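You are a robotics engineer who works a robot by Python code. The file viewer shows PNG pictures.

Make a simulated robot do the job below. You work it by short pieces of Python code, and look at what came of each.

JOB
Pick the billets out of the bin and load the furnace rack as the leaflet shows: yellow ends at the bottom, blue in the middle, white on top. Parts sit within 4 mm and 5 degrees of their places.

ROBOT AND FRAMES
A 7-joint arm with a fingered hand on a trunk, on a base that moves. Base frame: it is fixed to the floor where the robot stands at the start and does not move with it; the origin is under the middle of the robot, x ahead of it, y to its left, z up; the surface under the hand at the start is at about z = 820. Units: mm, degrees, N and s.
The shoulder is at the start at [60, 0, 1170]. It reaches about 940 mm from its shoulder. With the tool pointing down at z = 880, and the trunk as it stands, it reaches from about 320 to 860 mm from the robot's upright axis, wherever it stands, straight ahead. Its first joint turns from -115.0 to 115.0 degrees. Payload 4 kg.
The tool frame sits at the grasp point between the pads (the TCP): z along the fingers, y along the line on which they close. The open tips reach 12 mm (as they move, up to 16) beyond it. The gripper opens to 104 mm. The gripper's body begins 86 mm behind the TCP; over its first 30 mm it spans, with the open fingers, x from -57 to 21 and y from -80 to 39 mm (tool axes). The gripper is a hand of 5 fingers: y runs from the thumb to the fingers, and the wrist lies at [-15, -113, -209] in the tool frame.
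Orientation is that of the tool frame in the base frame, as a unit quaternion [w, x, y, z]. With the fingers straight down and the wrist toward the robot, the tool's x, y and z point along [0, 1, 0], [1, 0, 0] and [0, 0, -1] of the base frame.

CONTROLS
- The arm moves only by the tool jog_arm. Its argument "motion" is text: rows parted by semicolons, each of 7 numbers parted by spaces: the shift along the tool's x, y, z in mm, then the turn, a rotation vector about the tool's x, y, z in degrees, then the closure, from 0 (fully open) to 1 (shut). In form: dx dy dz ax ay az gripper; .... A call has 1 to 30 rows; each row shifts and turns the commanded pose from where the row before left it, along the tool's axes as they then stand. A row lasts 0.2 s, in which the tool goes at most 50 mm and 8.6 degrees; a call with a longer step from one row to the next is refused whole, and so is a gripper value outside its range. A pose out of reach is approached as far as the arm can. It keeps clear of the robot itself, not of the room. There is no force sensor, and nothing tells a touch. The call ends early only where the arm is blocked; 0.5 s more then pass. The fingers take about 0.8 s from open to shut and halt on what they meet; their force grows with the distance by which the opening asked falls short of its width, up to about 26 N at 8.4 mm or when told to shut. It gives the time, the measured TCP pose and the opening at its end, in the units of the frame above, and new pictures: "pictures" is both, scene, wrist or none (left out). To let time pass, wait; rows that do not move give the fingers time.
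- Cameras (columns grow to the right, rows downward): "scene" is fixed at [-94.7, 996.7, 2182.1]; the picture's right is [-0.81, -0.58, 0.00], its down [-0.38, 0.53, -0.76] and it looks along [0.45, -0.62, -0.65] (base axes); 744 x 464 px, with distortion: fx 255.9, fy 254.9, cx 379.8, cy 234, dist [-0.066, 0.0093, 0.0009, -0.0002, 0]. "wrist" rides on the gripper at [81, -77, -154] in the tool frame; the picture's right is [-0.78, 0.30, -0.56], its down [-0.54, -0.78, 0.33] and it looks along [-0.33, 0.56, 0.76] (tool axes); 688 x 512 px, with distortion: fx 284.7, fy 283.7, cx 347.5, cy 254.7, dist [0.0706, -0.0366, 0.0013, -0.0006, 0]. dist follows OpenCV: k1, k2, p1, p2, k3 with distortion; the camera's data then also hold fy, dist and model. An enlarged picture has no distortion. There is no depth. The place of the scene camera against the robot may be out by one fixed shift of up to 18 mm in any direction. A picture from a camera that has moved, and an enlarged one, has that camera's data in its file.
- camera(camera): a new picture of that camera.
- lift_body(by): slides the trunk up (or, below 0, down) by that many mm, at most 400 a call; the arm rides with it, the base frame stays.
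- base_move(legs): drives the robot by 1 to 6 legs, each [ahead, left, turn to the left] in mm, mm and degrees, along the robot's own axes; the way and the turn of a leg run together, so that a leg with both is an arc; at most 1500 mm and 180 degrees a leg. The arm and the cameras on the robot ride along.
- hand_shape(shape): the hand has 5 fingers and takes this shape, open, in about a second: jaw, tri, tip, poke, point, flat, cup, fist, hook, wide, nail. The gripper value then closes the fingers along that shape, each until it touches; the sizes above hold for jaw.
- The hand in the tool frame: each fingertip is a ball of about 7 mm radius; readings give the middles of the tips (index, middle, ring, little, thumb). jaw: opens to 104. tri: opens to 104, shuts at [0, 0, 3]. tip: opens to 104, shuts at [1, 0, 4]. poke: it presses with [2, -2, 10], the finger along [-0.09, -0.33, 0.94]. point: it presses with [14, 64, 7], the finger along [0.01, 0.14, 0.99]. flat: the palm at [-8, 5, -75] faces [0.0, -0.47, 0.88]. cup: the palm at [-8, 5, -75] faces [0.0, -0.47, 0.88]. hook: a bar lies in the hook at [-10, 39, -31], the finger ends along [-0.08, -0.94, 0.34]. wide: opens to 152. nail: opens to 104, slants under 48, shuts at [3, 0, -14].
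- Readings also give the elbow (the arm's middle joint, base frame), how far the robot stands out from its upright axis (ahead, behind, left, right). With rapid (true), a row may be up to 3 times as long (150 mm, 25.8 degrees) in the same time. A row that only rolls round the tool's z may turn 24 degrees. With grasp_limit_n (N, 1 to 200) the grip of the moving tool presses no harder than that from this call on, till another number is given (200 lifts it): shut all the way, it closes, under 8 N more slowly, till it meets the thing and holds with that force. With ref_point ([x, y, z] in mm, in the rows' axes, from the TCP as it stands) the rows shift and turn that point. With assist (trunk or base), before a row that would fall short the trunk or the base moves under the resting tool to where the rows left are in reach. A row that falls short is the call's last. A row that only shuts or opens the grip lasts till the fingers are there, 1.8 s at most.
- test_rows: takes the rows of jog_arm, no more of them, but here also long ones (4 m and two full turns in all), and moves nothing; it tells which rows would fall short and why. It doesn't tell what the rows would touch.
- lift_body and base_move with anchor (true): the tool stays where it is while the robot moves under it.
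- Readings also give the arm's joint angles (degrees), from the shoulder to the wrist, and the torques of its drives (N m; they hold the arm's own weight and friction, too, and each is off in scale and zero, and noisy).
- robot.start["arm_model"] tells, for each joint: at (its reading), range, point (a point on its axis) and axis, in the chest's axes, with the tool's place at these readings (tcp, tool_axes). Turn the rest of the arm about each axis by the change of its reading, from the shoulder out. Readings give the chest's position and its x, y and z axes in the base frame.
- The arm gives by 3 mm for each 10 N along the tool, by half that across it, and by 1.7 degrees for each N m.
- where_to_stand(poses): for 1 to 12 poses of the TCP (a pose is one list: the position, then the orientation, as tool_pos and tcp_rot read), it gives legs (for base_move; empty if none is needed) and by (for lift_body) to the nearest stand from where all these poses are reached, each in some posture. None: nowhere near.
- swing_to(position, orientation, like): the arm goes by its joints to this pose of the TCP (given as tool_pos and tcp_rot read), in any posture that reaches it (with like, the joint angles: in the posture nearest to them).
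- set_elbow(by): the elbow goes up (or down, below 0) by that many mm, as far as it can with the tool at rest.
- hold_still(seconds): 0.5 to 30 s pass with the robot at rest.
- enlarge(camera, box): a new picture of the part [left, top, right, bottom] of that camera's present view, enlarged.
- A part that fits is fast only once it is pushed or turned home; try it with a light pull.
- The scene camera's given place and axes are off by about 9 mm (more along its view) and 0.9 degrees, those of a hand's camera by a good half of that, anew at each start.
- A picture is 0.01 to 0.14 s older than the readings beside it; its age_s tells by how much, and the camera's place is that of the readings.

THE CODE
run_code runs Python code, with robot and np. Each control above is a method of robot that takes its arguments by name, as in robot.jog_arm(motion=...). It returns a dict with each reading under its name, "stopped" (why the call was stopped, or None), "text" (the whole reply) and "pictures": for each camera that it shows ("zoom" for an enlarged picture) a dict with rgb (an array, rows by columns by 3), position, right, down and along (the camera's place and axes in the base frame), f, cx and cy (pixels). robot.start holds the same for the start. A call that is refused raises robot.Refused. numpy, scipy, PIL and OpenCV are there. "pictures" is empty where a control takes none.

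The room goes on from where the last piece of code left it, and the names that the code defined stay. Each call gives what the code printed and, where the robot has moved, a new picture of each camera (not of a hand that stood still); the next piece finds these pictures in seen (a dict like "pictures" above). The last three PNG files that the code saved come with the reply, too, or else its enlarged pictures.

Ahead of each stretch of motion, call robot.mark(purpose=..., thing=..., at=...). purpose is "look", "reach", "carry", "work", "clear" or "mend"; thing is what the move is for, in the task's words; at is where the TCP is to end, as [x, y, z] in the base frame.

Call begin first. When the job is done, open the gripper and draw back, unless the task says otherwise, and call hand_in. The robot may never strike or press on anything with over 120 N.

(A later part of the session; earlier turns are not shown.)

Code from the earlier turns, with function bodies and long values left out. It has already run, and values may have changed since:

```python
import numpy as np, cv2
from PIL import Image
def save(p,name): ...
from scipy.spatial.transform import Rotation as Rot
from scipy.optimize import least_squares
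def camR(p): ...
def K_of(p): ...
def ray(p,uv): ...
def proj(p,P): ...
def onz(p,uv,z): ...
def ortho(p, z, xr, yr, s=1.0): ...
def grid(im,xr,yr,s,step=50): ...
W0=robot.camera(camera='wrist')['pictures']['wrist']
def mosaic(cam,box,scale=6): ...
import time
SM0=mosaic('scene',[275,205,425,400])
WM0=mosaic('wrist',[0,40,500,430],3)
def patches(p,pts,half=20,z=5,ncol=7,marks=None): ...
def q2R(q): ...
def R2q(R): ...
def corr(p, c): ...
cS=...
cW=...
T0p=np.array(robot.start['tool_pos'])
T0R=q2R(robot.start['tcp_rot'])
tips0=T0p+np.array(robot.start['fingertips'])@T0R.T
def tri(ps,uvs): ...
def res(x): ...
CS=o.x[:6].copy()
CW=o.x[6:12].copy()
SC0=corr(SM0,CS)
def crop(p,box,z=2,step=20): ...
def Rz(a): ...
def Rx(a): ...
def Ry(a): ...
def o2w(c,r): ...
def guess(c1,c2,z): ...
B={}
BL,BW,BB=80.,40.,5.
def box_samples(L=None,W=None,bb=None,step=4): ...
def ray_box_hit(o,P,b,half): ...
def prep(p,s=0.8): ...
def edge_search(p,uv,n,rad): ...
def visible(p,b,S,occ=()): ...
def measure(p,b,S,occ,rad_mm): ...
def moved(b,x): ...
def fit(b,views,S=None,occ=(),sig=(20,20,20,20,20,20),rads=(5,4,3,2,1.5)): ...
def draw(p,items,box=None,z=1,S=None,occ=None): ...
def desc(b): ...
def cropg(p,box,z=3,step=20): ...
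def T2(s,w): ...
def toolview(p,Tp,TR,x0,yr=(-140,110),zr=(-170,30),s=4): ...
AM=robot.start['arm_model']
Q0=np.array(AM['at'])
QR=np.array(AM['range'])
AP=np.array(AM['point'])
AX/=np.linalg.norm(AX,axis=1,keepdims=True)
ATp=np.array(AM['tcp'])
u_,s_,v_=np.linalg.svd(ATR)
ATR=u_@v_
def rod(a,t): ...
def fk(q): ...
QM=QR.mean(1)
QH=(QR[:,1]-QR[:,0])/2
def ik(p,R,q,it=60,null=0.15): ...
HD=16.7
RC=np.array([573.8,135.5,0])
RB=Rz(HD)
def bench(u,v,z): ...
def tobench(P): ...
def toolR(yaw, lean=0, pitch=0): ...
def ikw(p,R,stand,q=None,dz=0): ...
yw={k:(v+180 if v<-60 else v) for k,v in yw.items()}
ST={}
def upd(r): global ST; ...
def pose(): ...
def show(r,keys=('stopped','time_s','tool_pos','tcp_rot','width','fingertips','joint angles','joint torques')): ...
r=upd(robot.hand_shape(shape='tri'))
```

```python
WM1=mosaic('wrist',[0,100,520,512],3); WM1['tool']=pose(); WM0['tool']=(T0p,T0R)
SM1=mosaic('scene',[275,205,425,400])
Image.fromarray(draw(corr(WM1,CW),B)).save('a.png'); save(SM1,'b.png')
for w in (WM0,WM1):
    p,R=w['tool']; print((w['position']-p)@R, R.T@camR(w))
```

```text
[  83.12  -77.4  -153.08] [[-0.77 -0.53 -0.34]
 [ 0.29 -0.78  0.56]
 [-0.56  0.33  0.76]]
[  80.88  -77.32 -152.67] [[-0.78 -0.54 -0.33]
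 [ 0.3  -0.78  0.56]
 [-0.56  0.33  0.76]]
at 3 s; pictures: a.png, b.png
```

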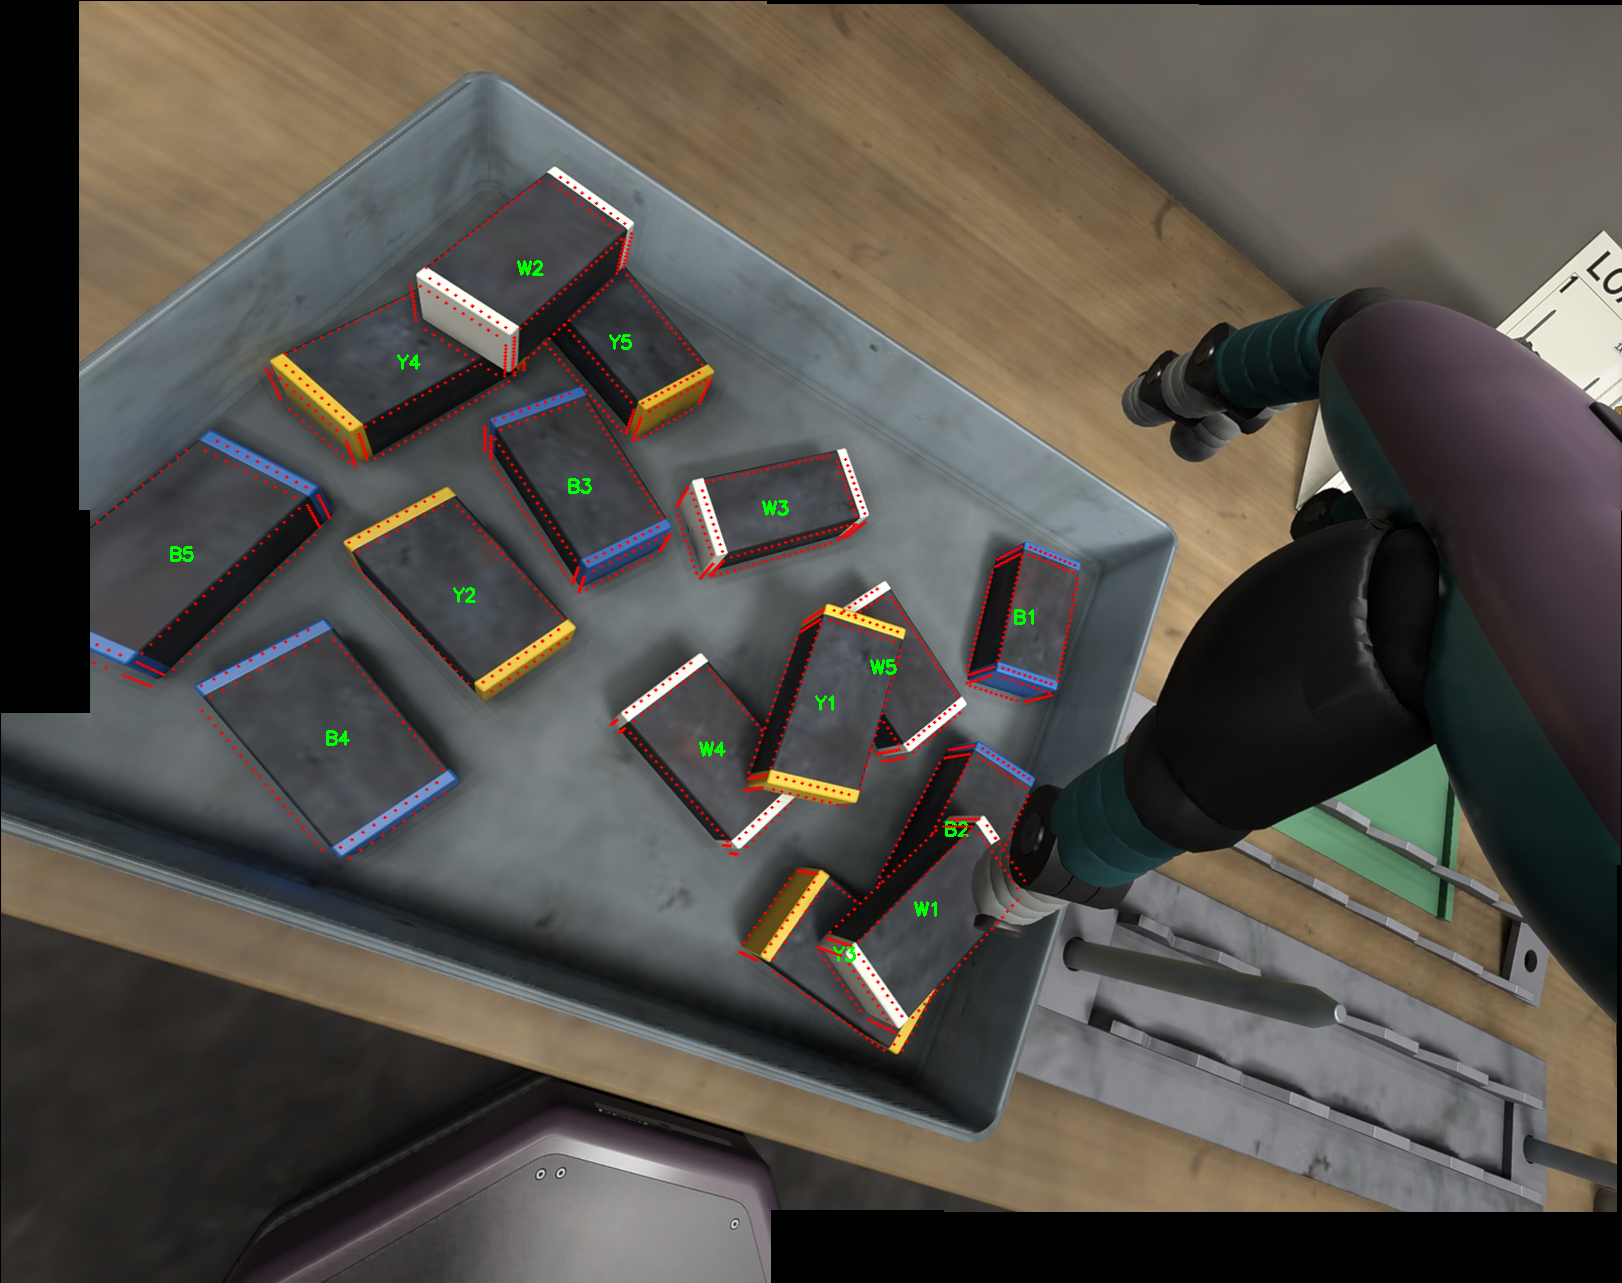

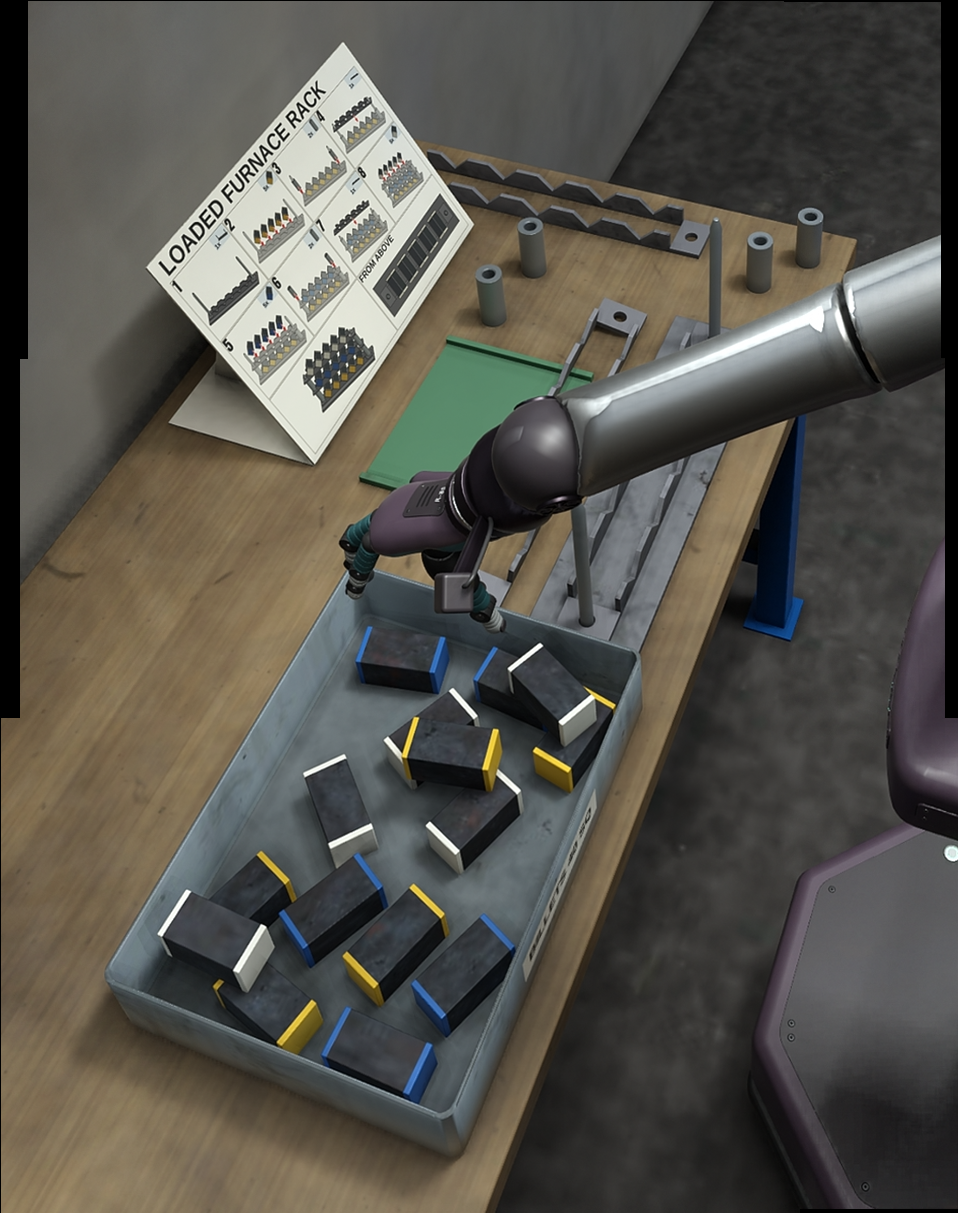

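```python
def seg(S,a,b,n1,n2,step=5,w=1.,inset=1.5,n=None):
    a=np.array(a,float);b=np.array(b,float);L=np.linalg.norm(b-a);t=(b-a)/L
    for s in np.linspace(inset,L-inset,n or max(2,int(L/step))): S.append([*(a+t*s),*t,*n1,*n2,w])
CD=dict(D=205.5,hr=8.5,x0=185.,x1=228.,W=28.,t=6.,H=30.,tp=10.,p=72.,d=20.)
def cradle_samples(c=None):
    c=c or CD; S=[]; H,d,p,W,t,x0,x1,tp=c['H'],c['d'],c['p'],c['W'],c['t'],c['x0'],c['x1'],c['tp']
    prof=[(-x0,H)]
    for i in range(-2,3): prof+=[(i*p-d,H),(i*p,H-d),(i*p+d,H)]
    prof.append((x0,H)); up=(0,0,1)
    for sy in(-1,1):
        for y,ny in((sy*W,sy),(sy*(W-t),-sy)):
            for (a,za),(b,zb) in zip(prof[:-1],prof[1:]):
                n=np.array([-(zb-za),0,b-a]);n=n/np.linalg.norm(n)
                seg(S,(a,y,za),(b,y,zb),n,(0,ny,0),n=5,inset=3)
            seg(S,(-x0,y,0),(x0,y,0),(0,ny,0),(0,ny,0),n=30,w=0.4)
        for j,(a,za) in enumerate(prof):
            seg(S,(a,sy*W,za),(a,sy*(W-t),za),up,up,n=2,inset=2)
    for sx in(-1,1):
        seg(S,(sx*x1,-W,tp),(sx*x1,W,tp),up,up,n=10,inset=3); seg(S,(sx*x0,-W+t,tp),(sx*x0,W-t,tp),up,up,n=8,inset=3)
        for sy in(-1,1): seg(S,(sx*x0,sy*W,tp),(sx*x1,sy*W,tp),up,up,n=8,inset=3)
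        for a in np.arange(0,2*np.pi,np.pi/10): S.append([sx*c['D']+c['hr']*np.cos(a),c['hr']*np.sin(a),tp,-np.sin(a),np.cos(a),0,*up,*up,1.])
    return np.array(S,float)
def hand_caps(tips):
    tips=np.array(tips,float); C=[]
    def chain(P,r):
        for i in range(len(P)-1): C.append((np.array(P[i],float),np.array(P[i+1],float),r[i],r[i+1]))
    for i,(P,o) in enumerate((([(10,38,-66),(9,52,-35),(8,57,-14)],(7.6,58.1,3)),([(-10,42,-72),(-10,64,-42),(-10,64,-17)],(-9.6,59.5,3.7)))):
        d=tips[i]-o; chain([P[0],P[1]+0.4*d,P[2]+0.75*d,tips[i]],[11,10,8.5,7])
    for i,x in((2,-28),(3,-45)):
        if tips[i][2]<-40: chain([(x,36,-70),(x+1,20,-36),(x+2,-2,-38),tips[i]],[11,10,8.5,7])
        else: chain([(x,38,-72),(x,42+0.35*tips[i][1],tips[i][2]-42),tips[i]],[11,10,7])
    d=tips[4]-(0,-58.5,2); chain([(0,-28,-80),np.array((0,-42,-48))+0.4*d,np.array((0,-55,-20))+0.75*d,tips[4]+(0,-1,-4),tips[4]],[21,14,10,8.5,7])
    for x in(8,-10,-28,-44): chain([(x*0.7-5,-50,-125),(x,36,-72)],[17,14])
    chain([(-15,-66,-146),(-15,-113,-209)],[42,48])
    return C
def hand_spheres(tips,cam=True):
    out=[]
    for a,b,ra,rb in hand_caps(tips):
        n=max(2,int(np.linalg.norm(b-a)/(0.6*min(ra,rb)))+1)
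        for s in np.linspace(0,1,n): out.append([*(a+(b-a)*s),ra+(rb-ra)*s])
    if cam: out+=[[84,-82,-161,28],[55,-85,-165,14],[35,-85,-165,14]]
    return np.array(out)
def set_mask(p,tool,tips,grow=3):
    m=np.zeros(p['rgb'].shape[:2],np.uint8); sp=hand_spheres(tips,cam=p.get('cam')=='scene'); P=sp[:,:3]@tool[1].T+tool[0]
    ang=np.linspace(0,2*np.pi,16,endpoint=False); o=np.array(p['position'],float); al=camR(p)[:,2]
    for c,r in zip(P,sp[:,3]+grow):
        v=c-o; L=np.linalg.norm(v); v/=L
        if L<r*1.2: continue
        e1=np.cross(v,[0.3,0.1,1]);e1/=np.linalg.norm(e1);e2=np.cross(v,e1); rr=r*L/np.sqrt(L*L-r*r)
        Q=c+rr*(np.outer(np.cos(ang),e1)+np.outer(np.sin(ang),e2)); Q=Q[(Q-o)@al>8]
        if len(Q)>2: cv2.fillConvexPoly(m,cv2.convexHull(np.clip(proj(p,Q),-2e4,2e4).astype(np.int32)),1)
    p['mask']=m>0
def polymask(p,poly):
    m=np.zeros(p['rgb'].shape[:2],np.uint8); cv2.fillPoly(m,[np.array(poly,np.int32)],1); p['mask']=p.get('mask',m>0)|(m>0)
set_mask(WM0,WM0['tool'],robot.start['fingertips']); set_mask(WM1,WM1['tool'],ST['fingertips'])
polymask(SM0,[(590,270),(740,140),(950,100),(950,200),(790,260),(720,290),(725,370),(690,360),(660,300),(600,320)])
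polymask(SM1,[(330,540),(520,385),(950,225),(950,370),(590,510),(500,560),(510,640),(430,615),(340,605)])
CR={}
CR['R0']=dict(c=np.array([573.8,135.5,822.]),R=Rz(HD-90))
CR['C1']=dict(c=np.array([692.4,170.6,819.]),R=Rz(-73.1)@Rx(12))
CR['C2']=dict(c=np.array([966,-139,816.]),R=Rz(16.7))
for k in CR: CR[k]['S']=cradle_samples()
for k in CR:
    CR[k],q=fit(CR[k],[corr(SM0,CS),corr(SM1,CS),corr(WM0,CW)] if k!='C2' else [corr(SM1,CS)],S=CR[k]['S'],sig=(5,5,3 if k!='C2' else .1,3 if k=='C1' else .1,3 if k=='C1' else .1,2)); print(k,desc(CR[k]),q)
w=corr(WM0,CW); im=draw(w,CR); im[w['mask']]//=2; Image.fromarray(im[440:1050,250:1300]).save('a.png')
Image.fromarray(draw(corr(SM1,CS),CR,[400,120,880,680],2.2)).save('b.png')
w=corr(WM1,CW); im=draw(w,CR); im[w['mask']]//=2; Image.fromarray(im[200:,800:]).save('c.png')
```

```text
R0 c=[573.4 137.2 826.4] yaw=-73.1 pitch=0.2 roll=0.2 (971, 0.62, 0.61)
C1 c=[693.7 171.8 821.5] yaw=-73.0 pitch=0.2 roll=13.5 (1111, 0.92, 0.53)
C2 c=[ 965.6 -140.   816. ] yaw=16.5 pitch=0.1 roll=-0.2 (523, 0.73, 0.65)
at 3 s; pictures: a.png, b.png, c.png
```

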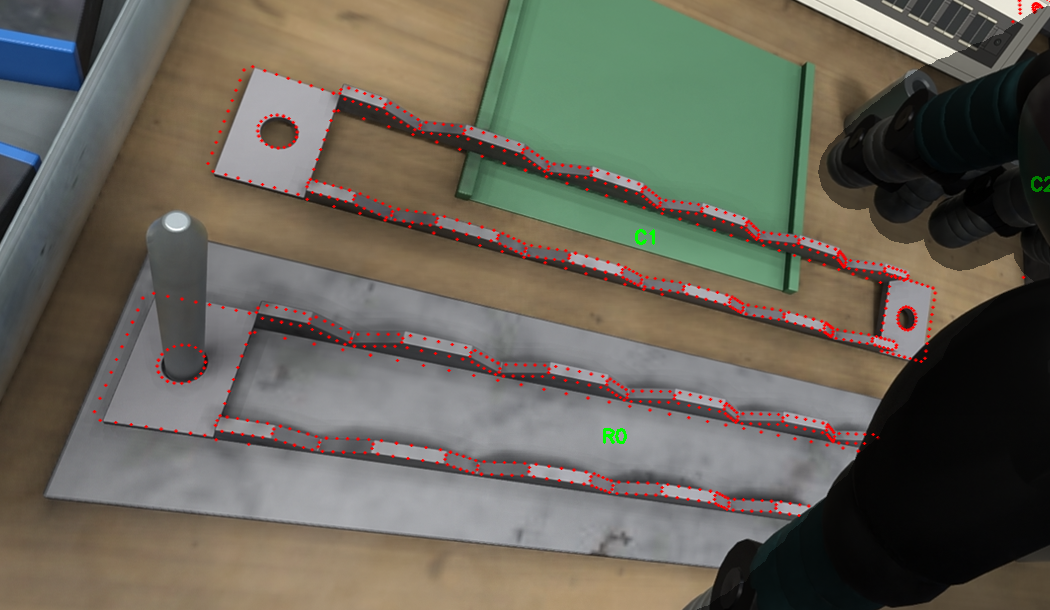

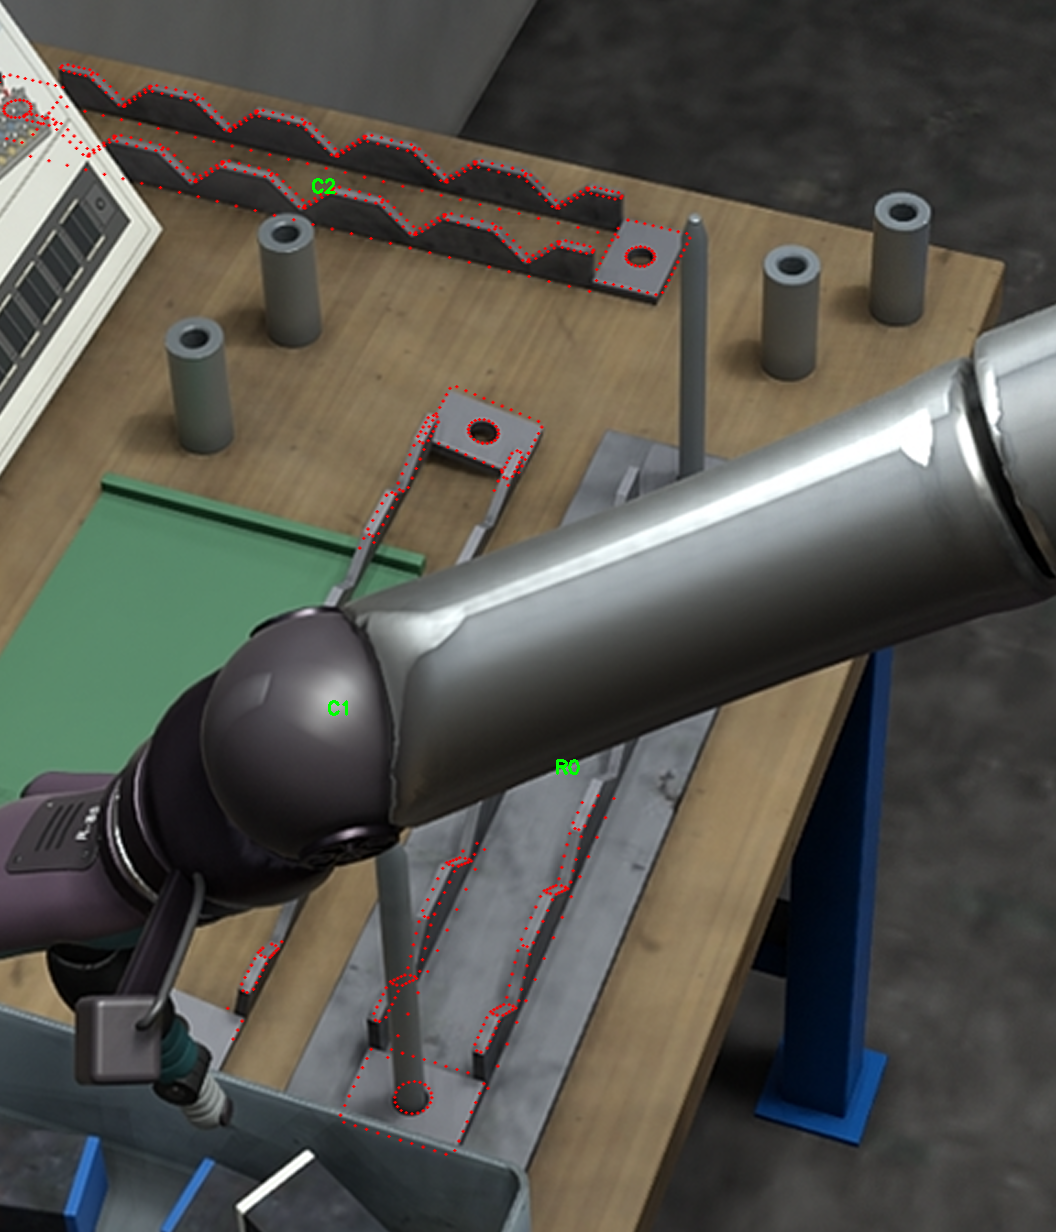

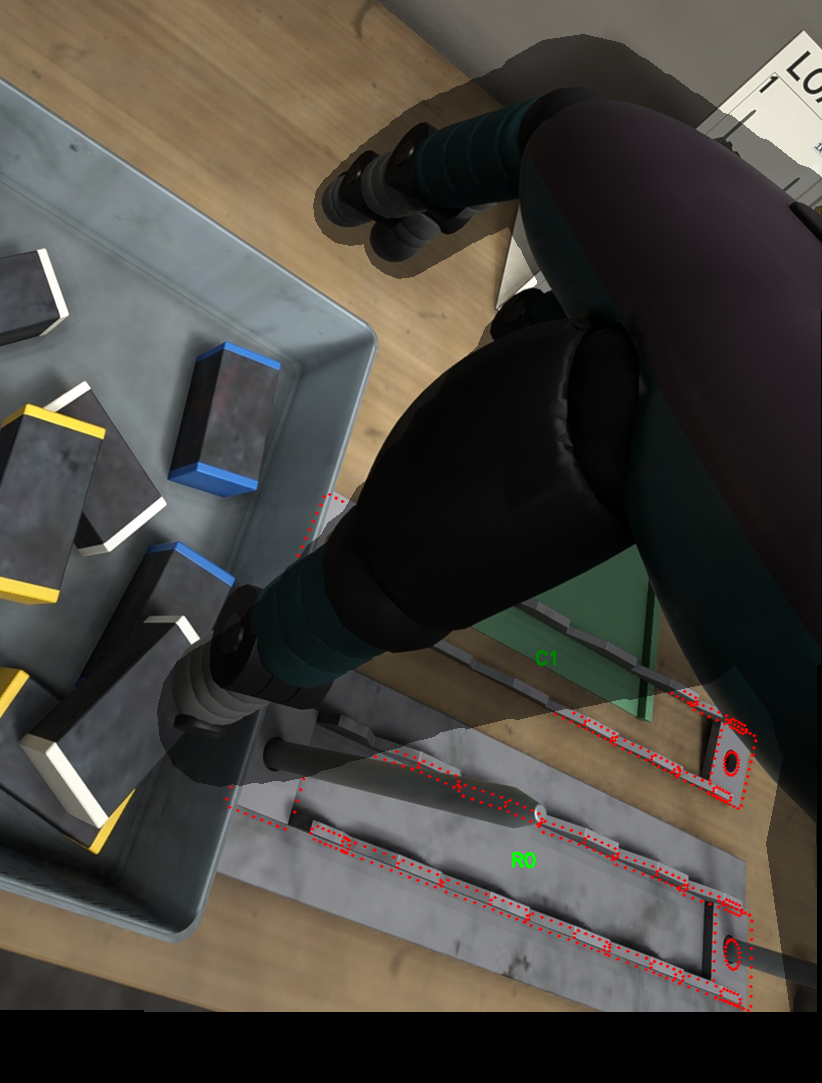

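```python
CD.update(x1=225.5,tp=6.,H=30.,d=19.)
cW2=cW.copy()
VW=[WM0,WM1]; VS=[SM0,SM1]
polymask(SM0,[(345,40),(480,224),(313,465),(140,265)]); polymask(SM1,[(345,40),(480,224),(313,465),(140,265)])
PTS=[ [('s',0,cS[i]),('w',0,cW[i])] for i in (0,1,2,6,7,8,9,10)]
PTS[4].append(('w',1,(1530.5,961))); PTS[5].append(('w',1,(1340.5,1014)))
ck=['D','hr','x0','x1','W','t','H','tp','p','d']
def bundle(VS,VW,objs,rads=(4,3,2,1.5),pts=(),extra=None,fixdims=False):
    global CS,CW,BL,BW,BB,ZF
    names=list(objs); nW=len(VW)
    for w in VW: w.setdefault('dv',np.zeros(6))
    P0=np.array([tri([corr(VS[i],CS) if t=='s' else corr(VW[i],CW) for t,i,uv in pt],[uv for t,i,uv in pt]) for pt in pts]).reshape(-1,3)
    x=np.r_[CS,CW,BL,BW,BB,ZF,[CD[k] for k in ck],np.concatenate([w['dv'] for w in VW]),np.zeros(6*len(names)),P0.ravel()]
    x00=x.copy(); i0=26; i1=i0+6*nW; i2=i1+6*len(names)
    cache={}
    def unpack(x):
        vs=[corr(s,x[:6]) for s in VS]; vw=[corr(w,x[6:12]+x[i0+6*i:i0+6*i+6]) for i,w in enumerate(VW)]
        kb=tuple(x[12:15]); kc=tuple(x[16:26])
        if kb not in cache: cache[kb]=box_samples_n(*kb)
        if kc not in cache: cache[kc]=cradle_samples(dict(zip(ck,kc)))
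        ob={k:moved(objs[k],x[i1+6*j:i1+6*j+6]) for j,k in enumerate(names)}
        return vs,vw,cache[kb],cache[kc],ob
    for v in VS+VW: prep(v)
    for rad in rads:
        vs,vw,Sb,Sc,ob=unpack(x); M=[]
        for vi,v in enumerate(vs+vw):
            ms=[]
            for k in names:
                if k in v.get('skip',()): continue
                isb=k in B
                m=measure(v,ob[k],Sb if isb else Sc,[ob[j] for j in names if j!=k and j in B and j not in v.get('skip',())],rad)
                if m is not None and len(m['idx'])>5: ms.append((k,isb,m))
            M.append(ms)
        def res(x):
            vs,vw,Sb,Sc,ob=unpack(x); r=[]
            for v,ms in zip(vs+vw,M):
                if not ms: continue
                P=np.vstack([(Sb if isb else Sc)[m['idx'],:3]@ob[k]['R'].T+ob[k]['c'] for k,isb,m in ms])
                e=((proj(v,P)-np.vstack([m['uv'] for _,_,m in ms]))*np.vstack([m['n'] for _,_,m in ms])).sum(1)*np.concatenate([m['w']/max(0.6,0.3*m['ppm']) for _,_,m in ms])
                r.append(np.sign(e)*np.sqrt(np.log1p(e*e))*0.5)
            r=[np.concatenate(r)]; res.n=len(r[0])
            P=x[i2:].reshape(-1,3)
            for Pj,pt in zip(P,pts):
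                for t,i,uv in pt: r.append((proj(vs[i] if t=='s' else vw[i],Pj)[0]-uv)/(0.8 if t=='s' else 1.2))
            r+=[x[:3]/12,x[3:6]/0.6,x[6:9]/3,x[9:12]/0.35,(x[12:26]-x00[12:26])/(0.01 if fixdims else 3),x[i0:i1]/np.tile([.7,.7,.7,.13,.13,.13],nW),x[i1:i2]/10]
            for k in names:
                o=ob[k]
                if k in B: r.append([(o['c'][2]-x[15]-x[13]*(1.5 if o['c'][2]>x[15]+40 else 0.5))/0.2,o['R'][2,0]/0.003,o['R'][2,1]/0.003])
                else: r.append([o['R'][2,0]/0.001,o['R'][2,1]/(0.003 if k!='C1' else 10)])
            if extra: r.append(extra(x,vs,vw,ob,P))
            return np.concatenate(r)
        o=least_squares(res,x,max_nfev=8); x=o.x
    vs,vw,Sb,Sc,ob=unpack(x)
    CS=x[:6].copy();CW=x[6:12].copy();BL,BW,BB,ZF=x[12:16];CD.update(zip(ck,x[16:26]))
    for i,w in enumerate(VW): w['dv']=x[i0+6*i:i0+6*i+6].copy()
    for k in names:
        objs[k].update(c=ob[k]['c'],R=ob[k]['R'])
        if k not in B: objs[k]['S']=Sc
    print('edges',res.n,'med',np.median(np.abs(o.fun[:res.n]))*2)
    return x[i2:].reshape(-1,3),o.fun[res.n:]
def box_samples_n(L,W,bb):
    S=box_samples(80,40,5); S=S.copy(); band=np.isclose(np.abs(S[:,0]),35)&(S[:,3]==0)
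    S[:,0]*=L/80; S[:,1:3]*=W/40; S[band,0]=np.sign(S[band,0])*(L/2-bb); return S
ZF=819.
tips1=WM1['tool'][0]+np.array(ST['fingertips'])@WM1['tool'][1].T
def extra(x,vs,vw,ob,P):
    return np.r_[(proj(vs[0],tips0[[0,4]])-cS[16:]).ravel()/2.5,(proj(vs[1],tips1[[0,4]])-[(354,590),(495,623)]).ravel()/2.5,(ob['C2']['c'][2]-P[7,2])/1,(P[7,2]-820)/5]
t=time.time()
P,f=bundle(VS,VW,{**B,**CR},pts=PTS,extra=extra)
print(time.time()-t); print(CS,CW,[w['dv'] for w in VW]); print(BL,BW,BB,ZF,{k:round(v,1) for k,v in CD.items()}); print(P); print(f[-10:])
for k,b in {**B,**CR}.items(): print(k,desc(b))
def wc(w): return corr(w,CW+w.get('dv',0))
Image.fromarray(draw(wc(WM1),{**B,**CR})).save('a.png'); Image.fromarray(draw(wc(WM0),{**B,**CR})[250:1050,:1300]).save('b.png')
```

```text
edges 9706 med 0.24408618053406578
14.072255849838257
[-2.41 -8.76  5.61 -0.43 -0.84  0.17] [ 2.31  1.82 -0.25 -0.37 -0.36  0.08] [array([ 0.  ,  0.18,  0.02,  0.02, -0.03,  0.08]), array([ 0.12, -0.08, -0.04, -0.07, -0.02, -0.07])]
79.68930892308681 39.357383890438406 5.098490673504144 818.2908773441025 {'D': np.float64(205.2), 'hr': np.float64(8.1), 'x0': np.float64(185.3), 'x1': np.float64(224.9), 'W': np.float64(28.9), 't': np.float64(5.8), 'H': np.float64(29.3), 'tp': np.float64(7.5), 'p': np.float64(72.1), 'd': np.float64(20.0)}
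[[ 894.03  351.44  819.22]
 [1157.88   -8.39 1079.93]
 [ 836.73  336.78  823.59]
 [ 631.6   369.25  827.  ]
 [ 748.76  -23.61  827.98]
 [ 513.73  335.85 1026.52]
 [ 876.25   65.02  899.18]
 [ 591.02 -322.78  815.15]]
[ 0.22  0.34  0.46 -0.59  0.52  0.2  -0.93  0.3  -0.08 -0.97]
Y1 c=[505.8 539.  877.4] yaw=26.7 pitch=0.0 roll=-0.1
Y2 c=[445.1 681.8 837.9] yaw=-94.4 pitch=-0.0 roll=0.0
Y3 c=[440.  445.1 838. ] yaw=-85.5 pitch=0.0 roll=-0.0
Y4 c=[497.7 779.5 838. ] yaw=1.3 pitch=0.1 roll=0.1
Y5 c=[573.9 739.7 838. ] yaw=-94.8 pitch=-0.0 roll=0.0
B1 c=[630.4 480.3 837.8] yaw=26.8 pitch=0.0 roll=-0.1
B2 c=[515.6 436.6 837.9] yaw=10.9 pitch=-0.0 roll=-0.0
B3 c=[509.4 692.3 838. ] yaw=-102.6 pitch=-0.0 roll=0.0
B4 c=[381.2 665.7 838. ] yaw=-97.7 pitch=-0.1 roll=0.1
B5 c=[393.4 755.1 837.9] yaw=14.6 pitch=0.0 roll=0.0
W1 c=[470.4 439.6 877.6] yaw=-10.6 pitch=0.0 roll=0.0
W2 c=[552.9 776.7 877.4] yaw=13.5 pitch=0.0 roll=0.0
W3 c=[569.3 625.9 838. ] yaw=-26.3 pitch=0.0 roll=0.0
W4 c=[464.8 559.  838. ] yaw=-95.5 pitch=0.0 roll=0.0
W5 c=[549.3 524.2 838. ] yaw=-101.7 pitch=0.0 roll=-0.0
R0 c=[572.8 139.1 824.4] yaw=-73.4 pitch=0.0 roll=0.0
C1 c=[691.6 173.2 820.1] yaw=-73.3 pitch=0.0 roll=11.2
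C2 c=[ 961.  -136.2  815.1] yaw=16.6 pitch=-0.0 roll=0.0
at 3 s; pictures: a.png, b.png
```

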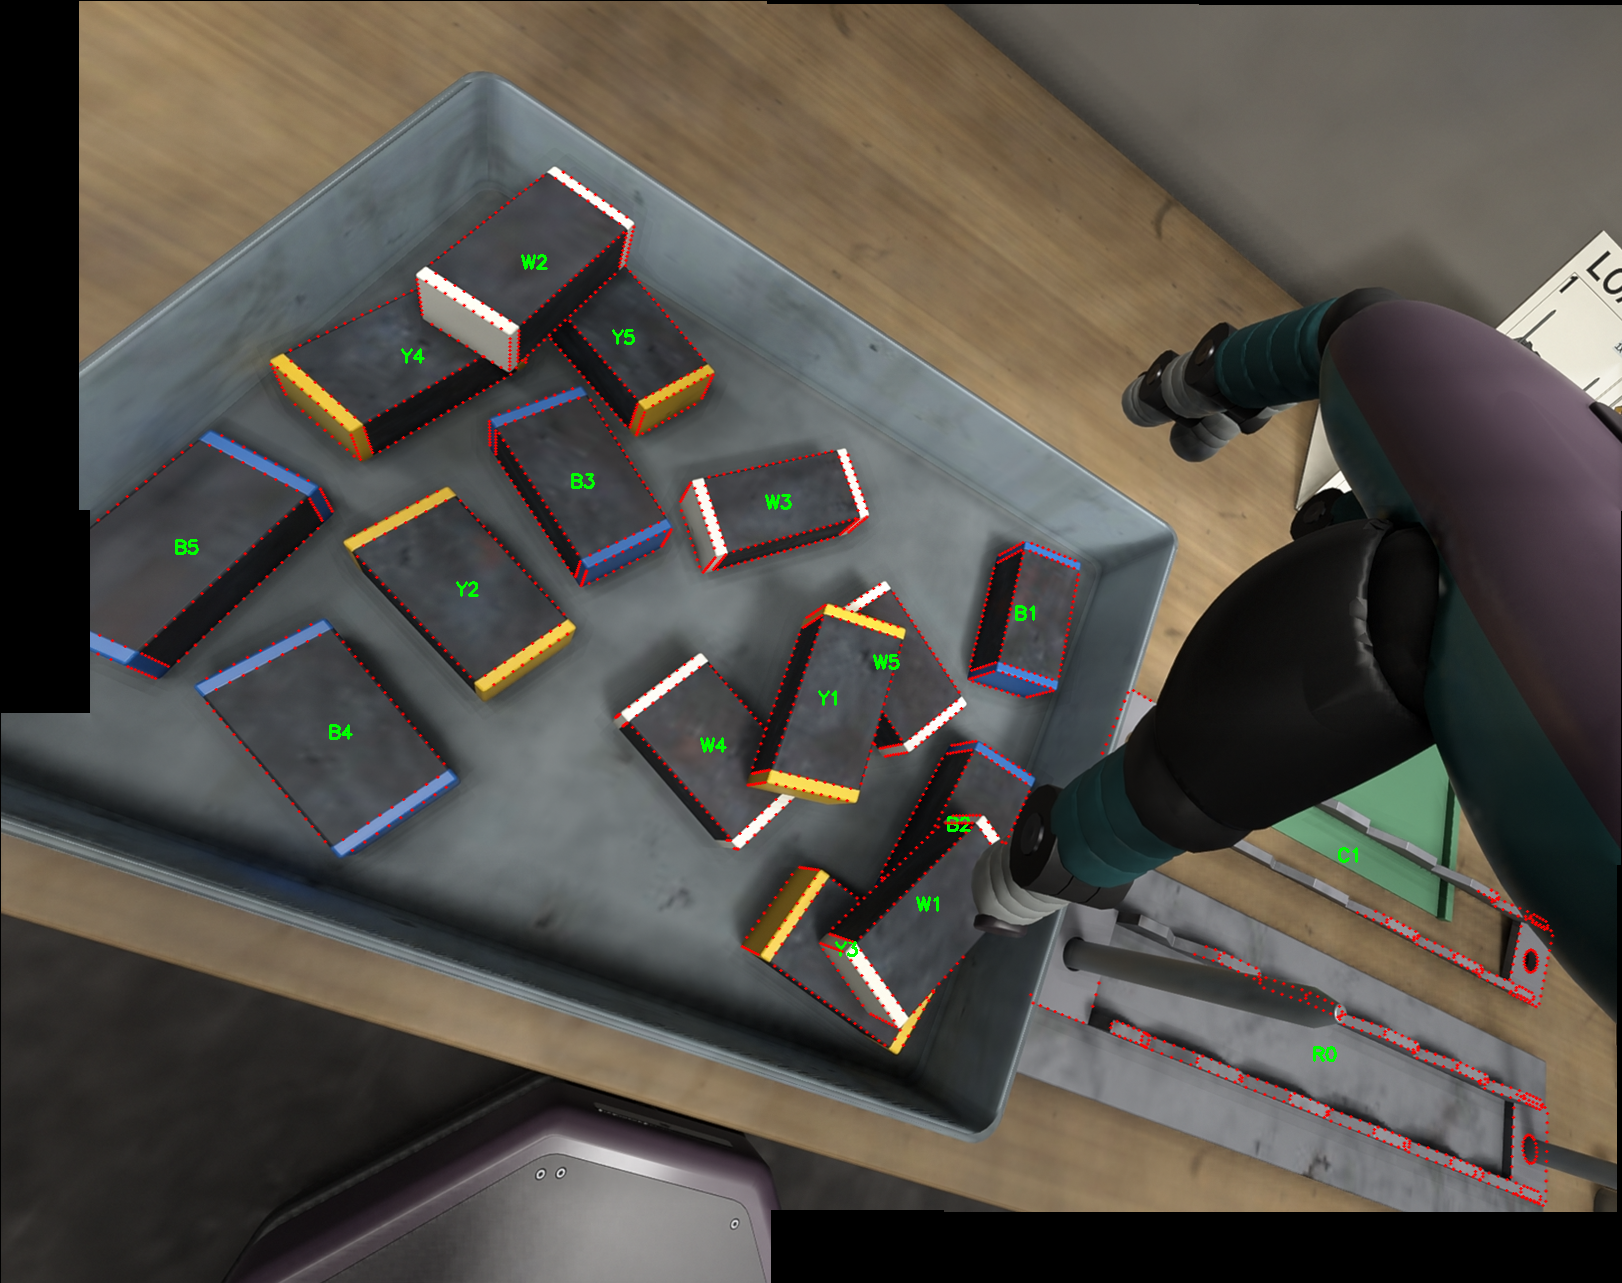

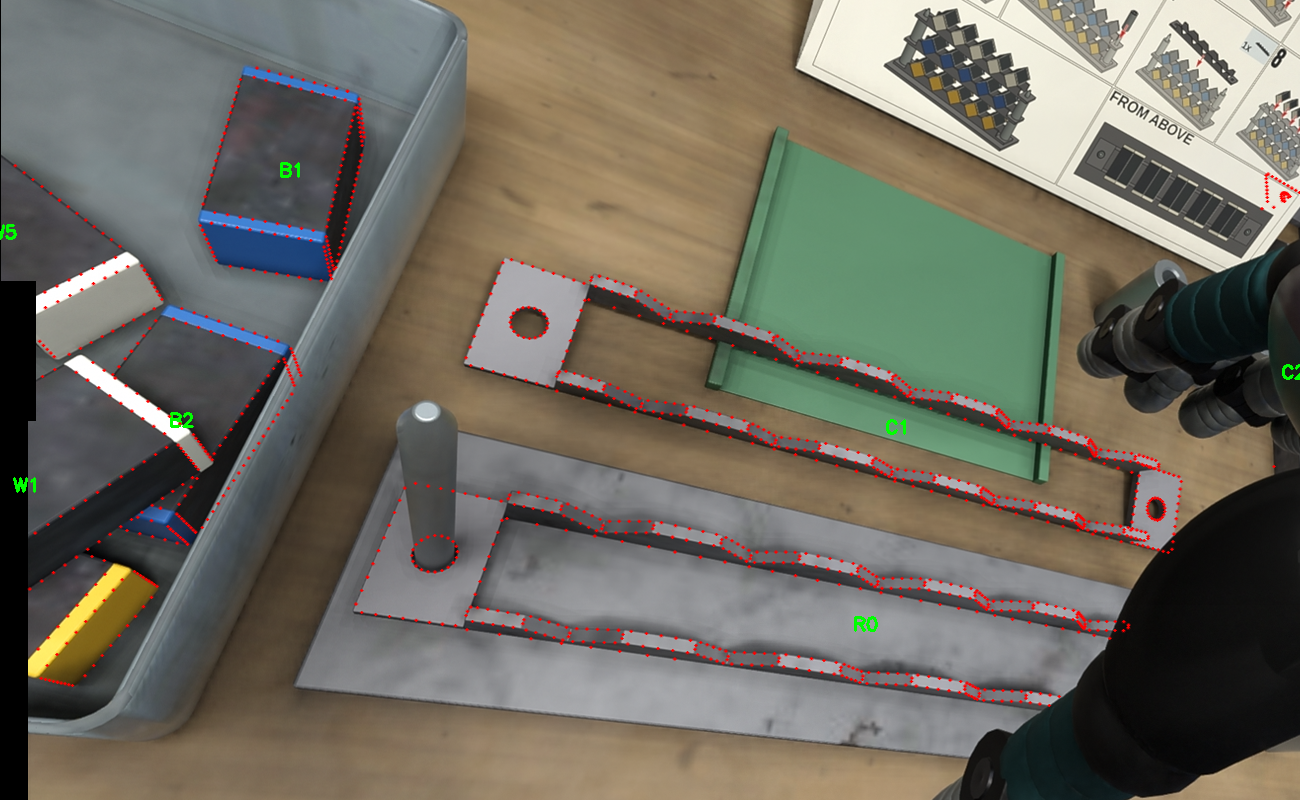

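```python
RC=np.r_[CR['R0']['c'][:2],0]; HD=np.degrees(np.arctan2(CR['R0']['R'][1,0],CR['R0']['R'][0,0]))+90; RB=Rz(HD); print(RC,HD)
def orthob(p,z,ur,vr,s=2.,step=20,gam=1.):
    us=np.arange(ur[1],ur[0],-1/s); vs=np.arange(vr[1],vr[0],-1/s)
    U,V=np.meshgrid(us,vs,indexing='ij')
    uv=proj(p,np.c_[U.ravel(),V.ravel(),np.full(U.size,z)]@RB.T+RC).astype(np.float32)
    im=cv2.remap(p['rgb'],uv[:,0].reshape(U.shape),uv[:,1].reshape(U.shape),cv2.INTER_CUBIC)
    im=(255*(im/255.)**gam).astype(np.uint8)
    return grid(im,ur,vr,s,step)
Image.fromarray(orthob(wc(WM1),818,(-120,260),(220,720),2.5,gam=0.6)).save('a.png')
Image.fromarray(orthob(wc(WM1),902,(-120,260),(220,720),2.5,gam=0.6)).save('b.png')
Image.fromarray(orthob(corr(SM1,CS),902,(-120,260),(220,720),2.5,gam=0.6)).save('c.png')
```

```text
[572.78 139.08   0.  ] 16.648009806008602
at 3 s; pictures: a.png, b.png, c.png
```

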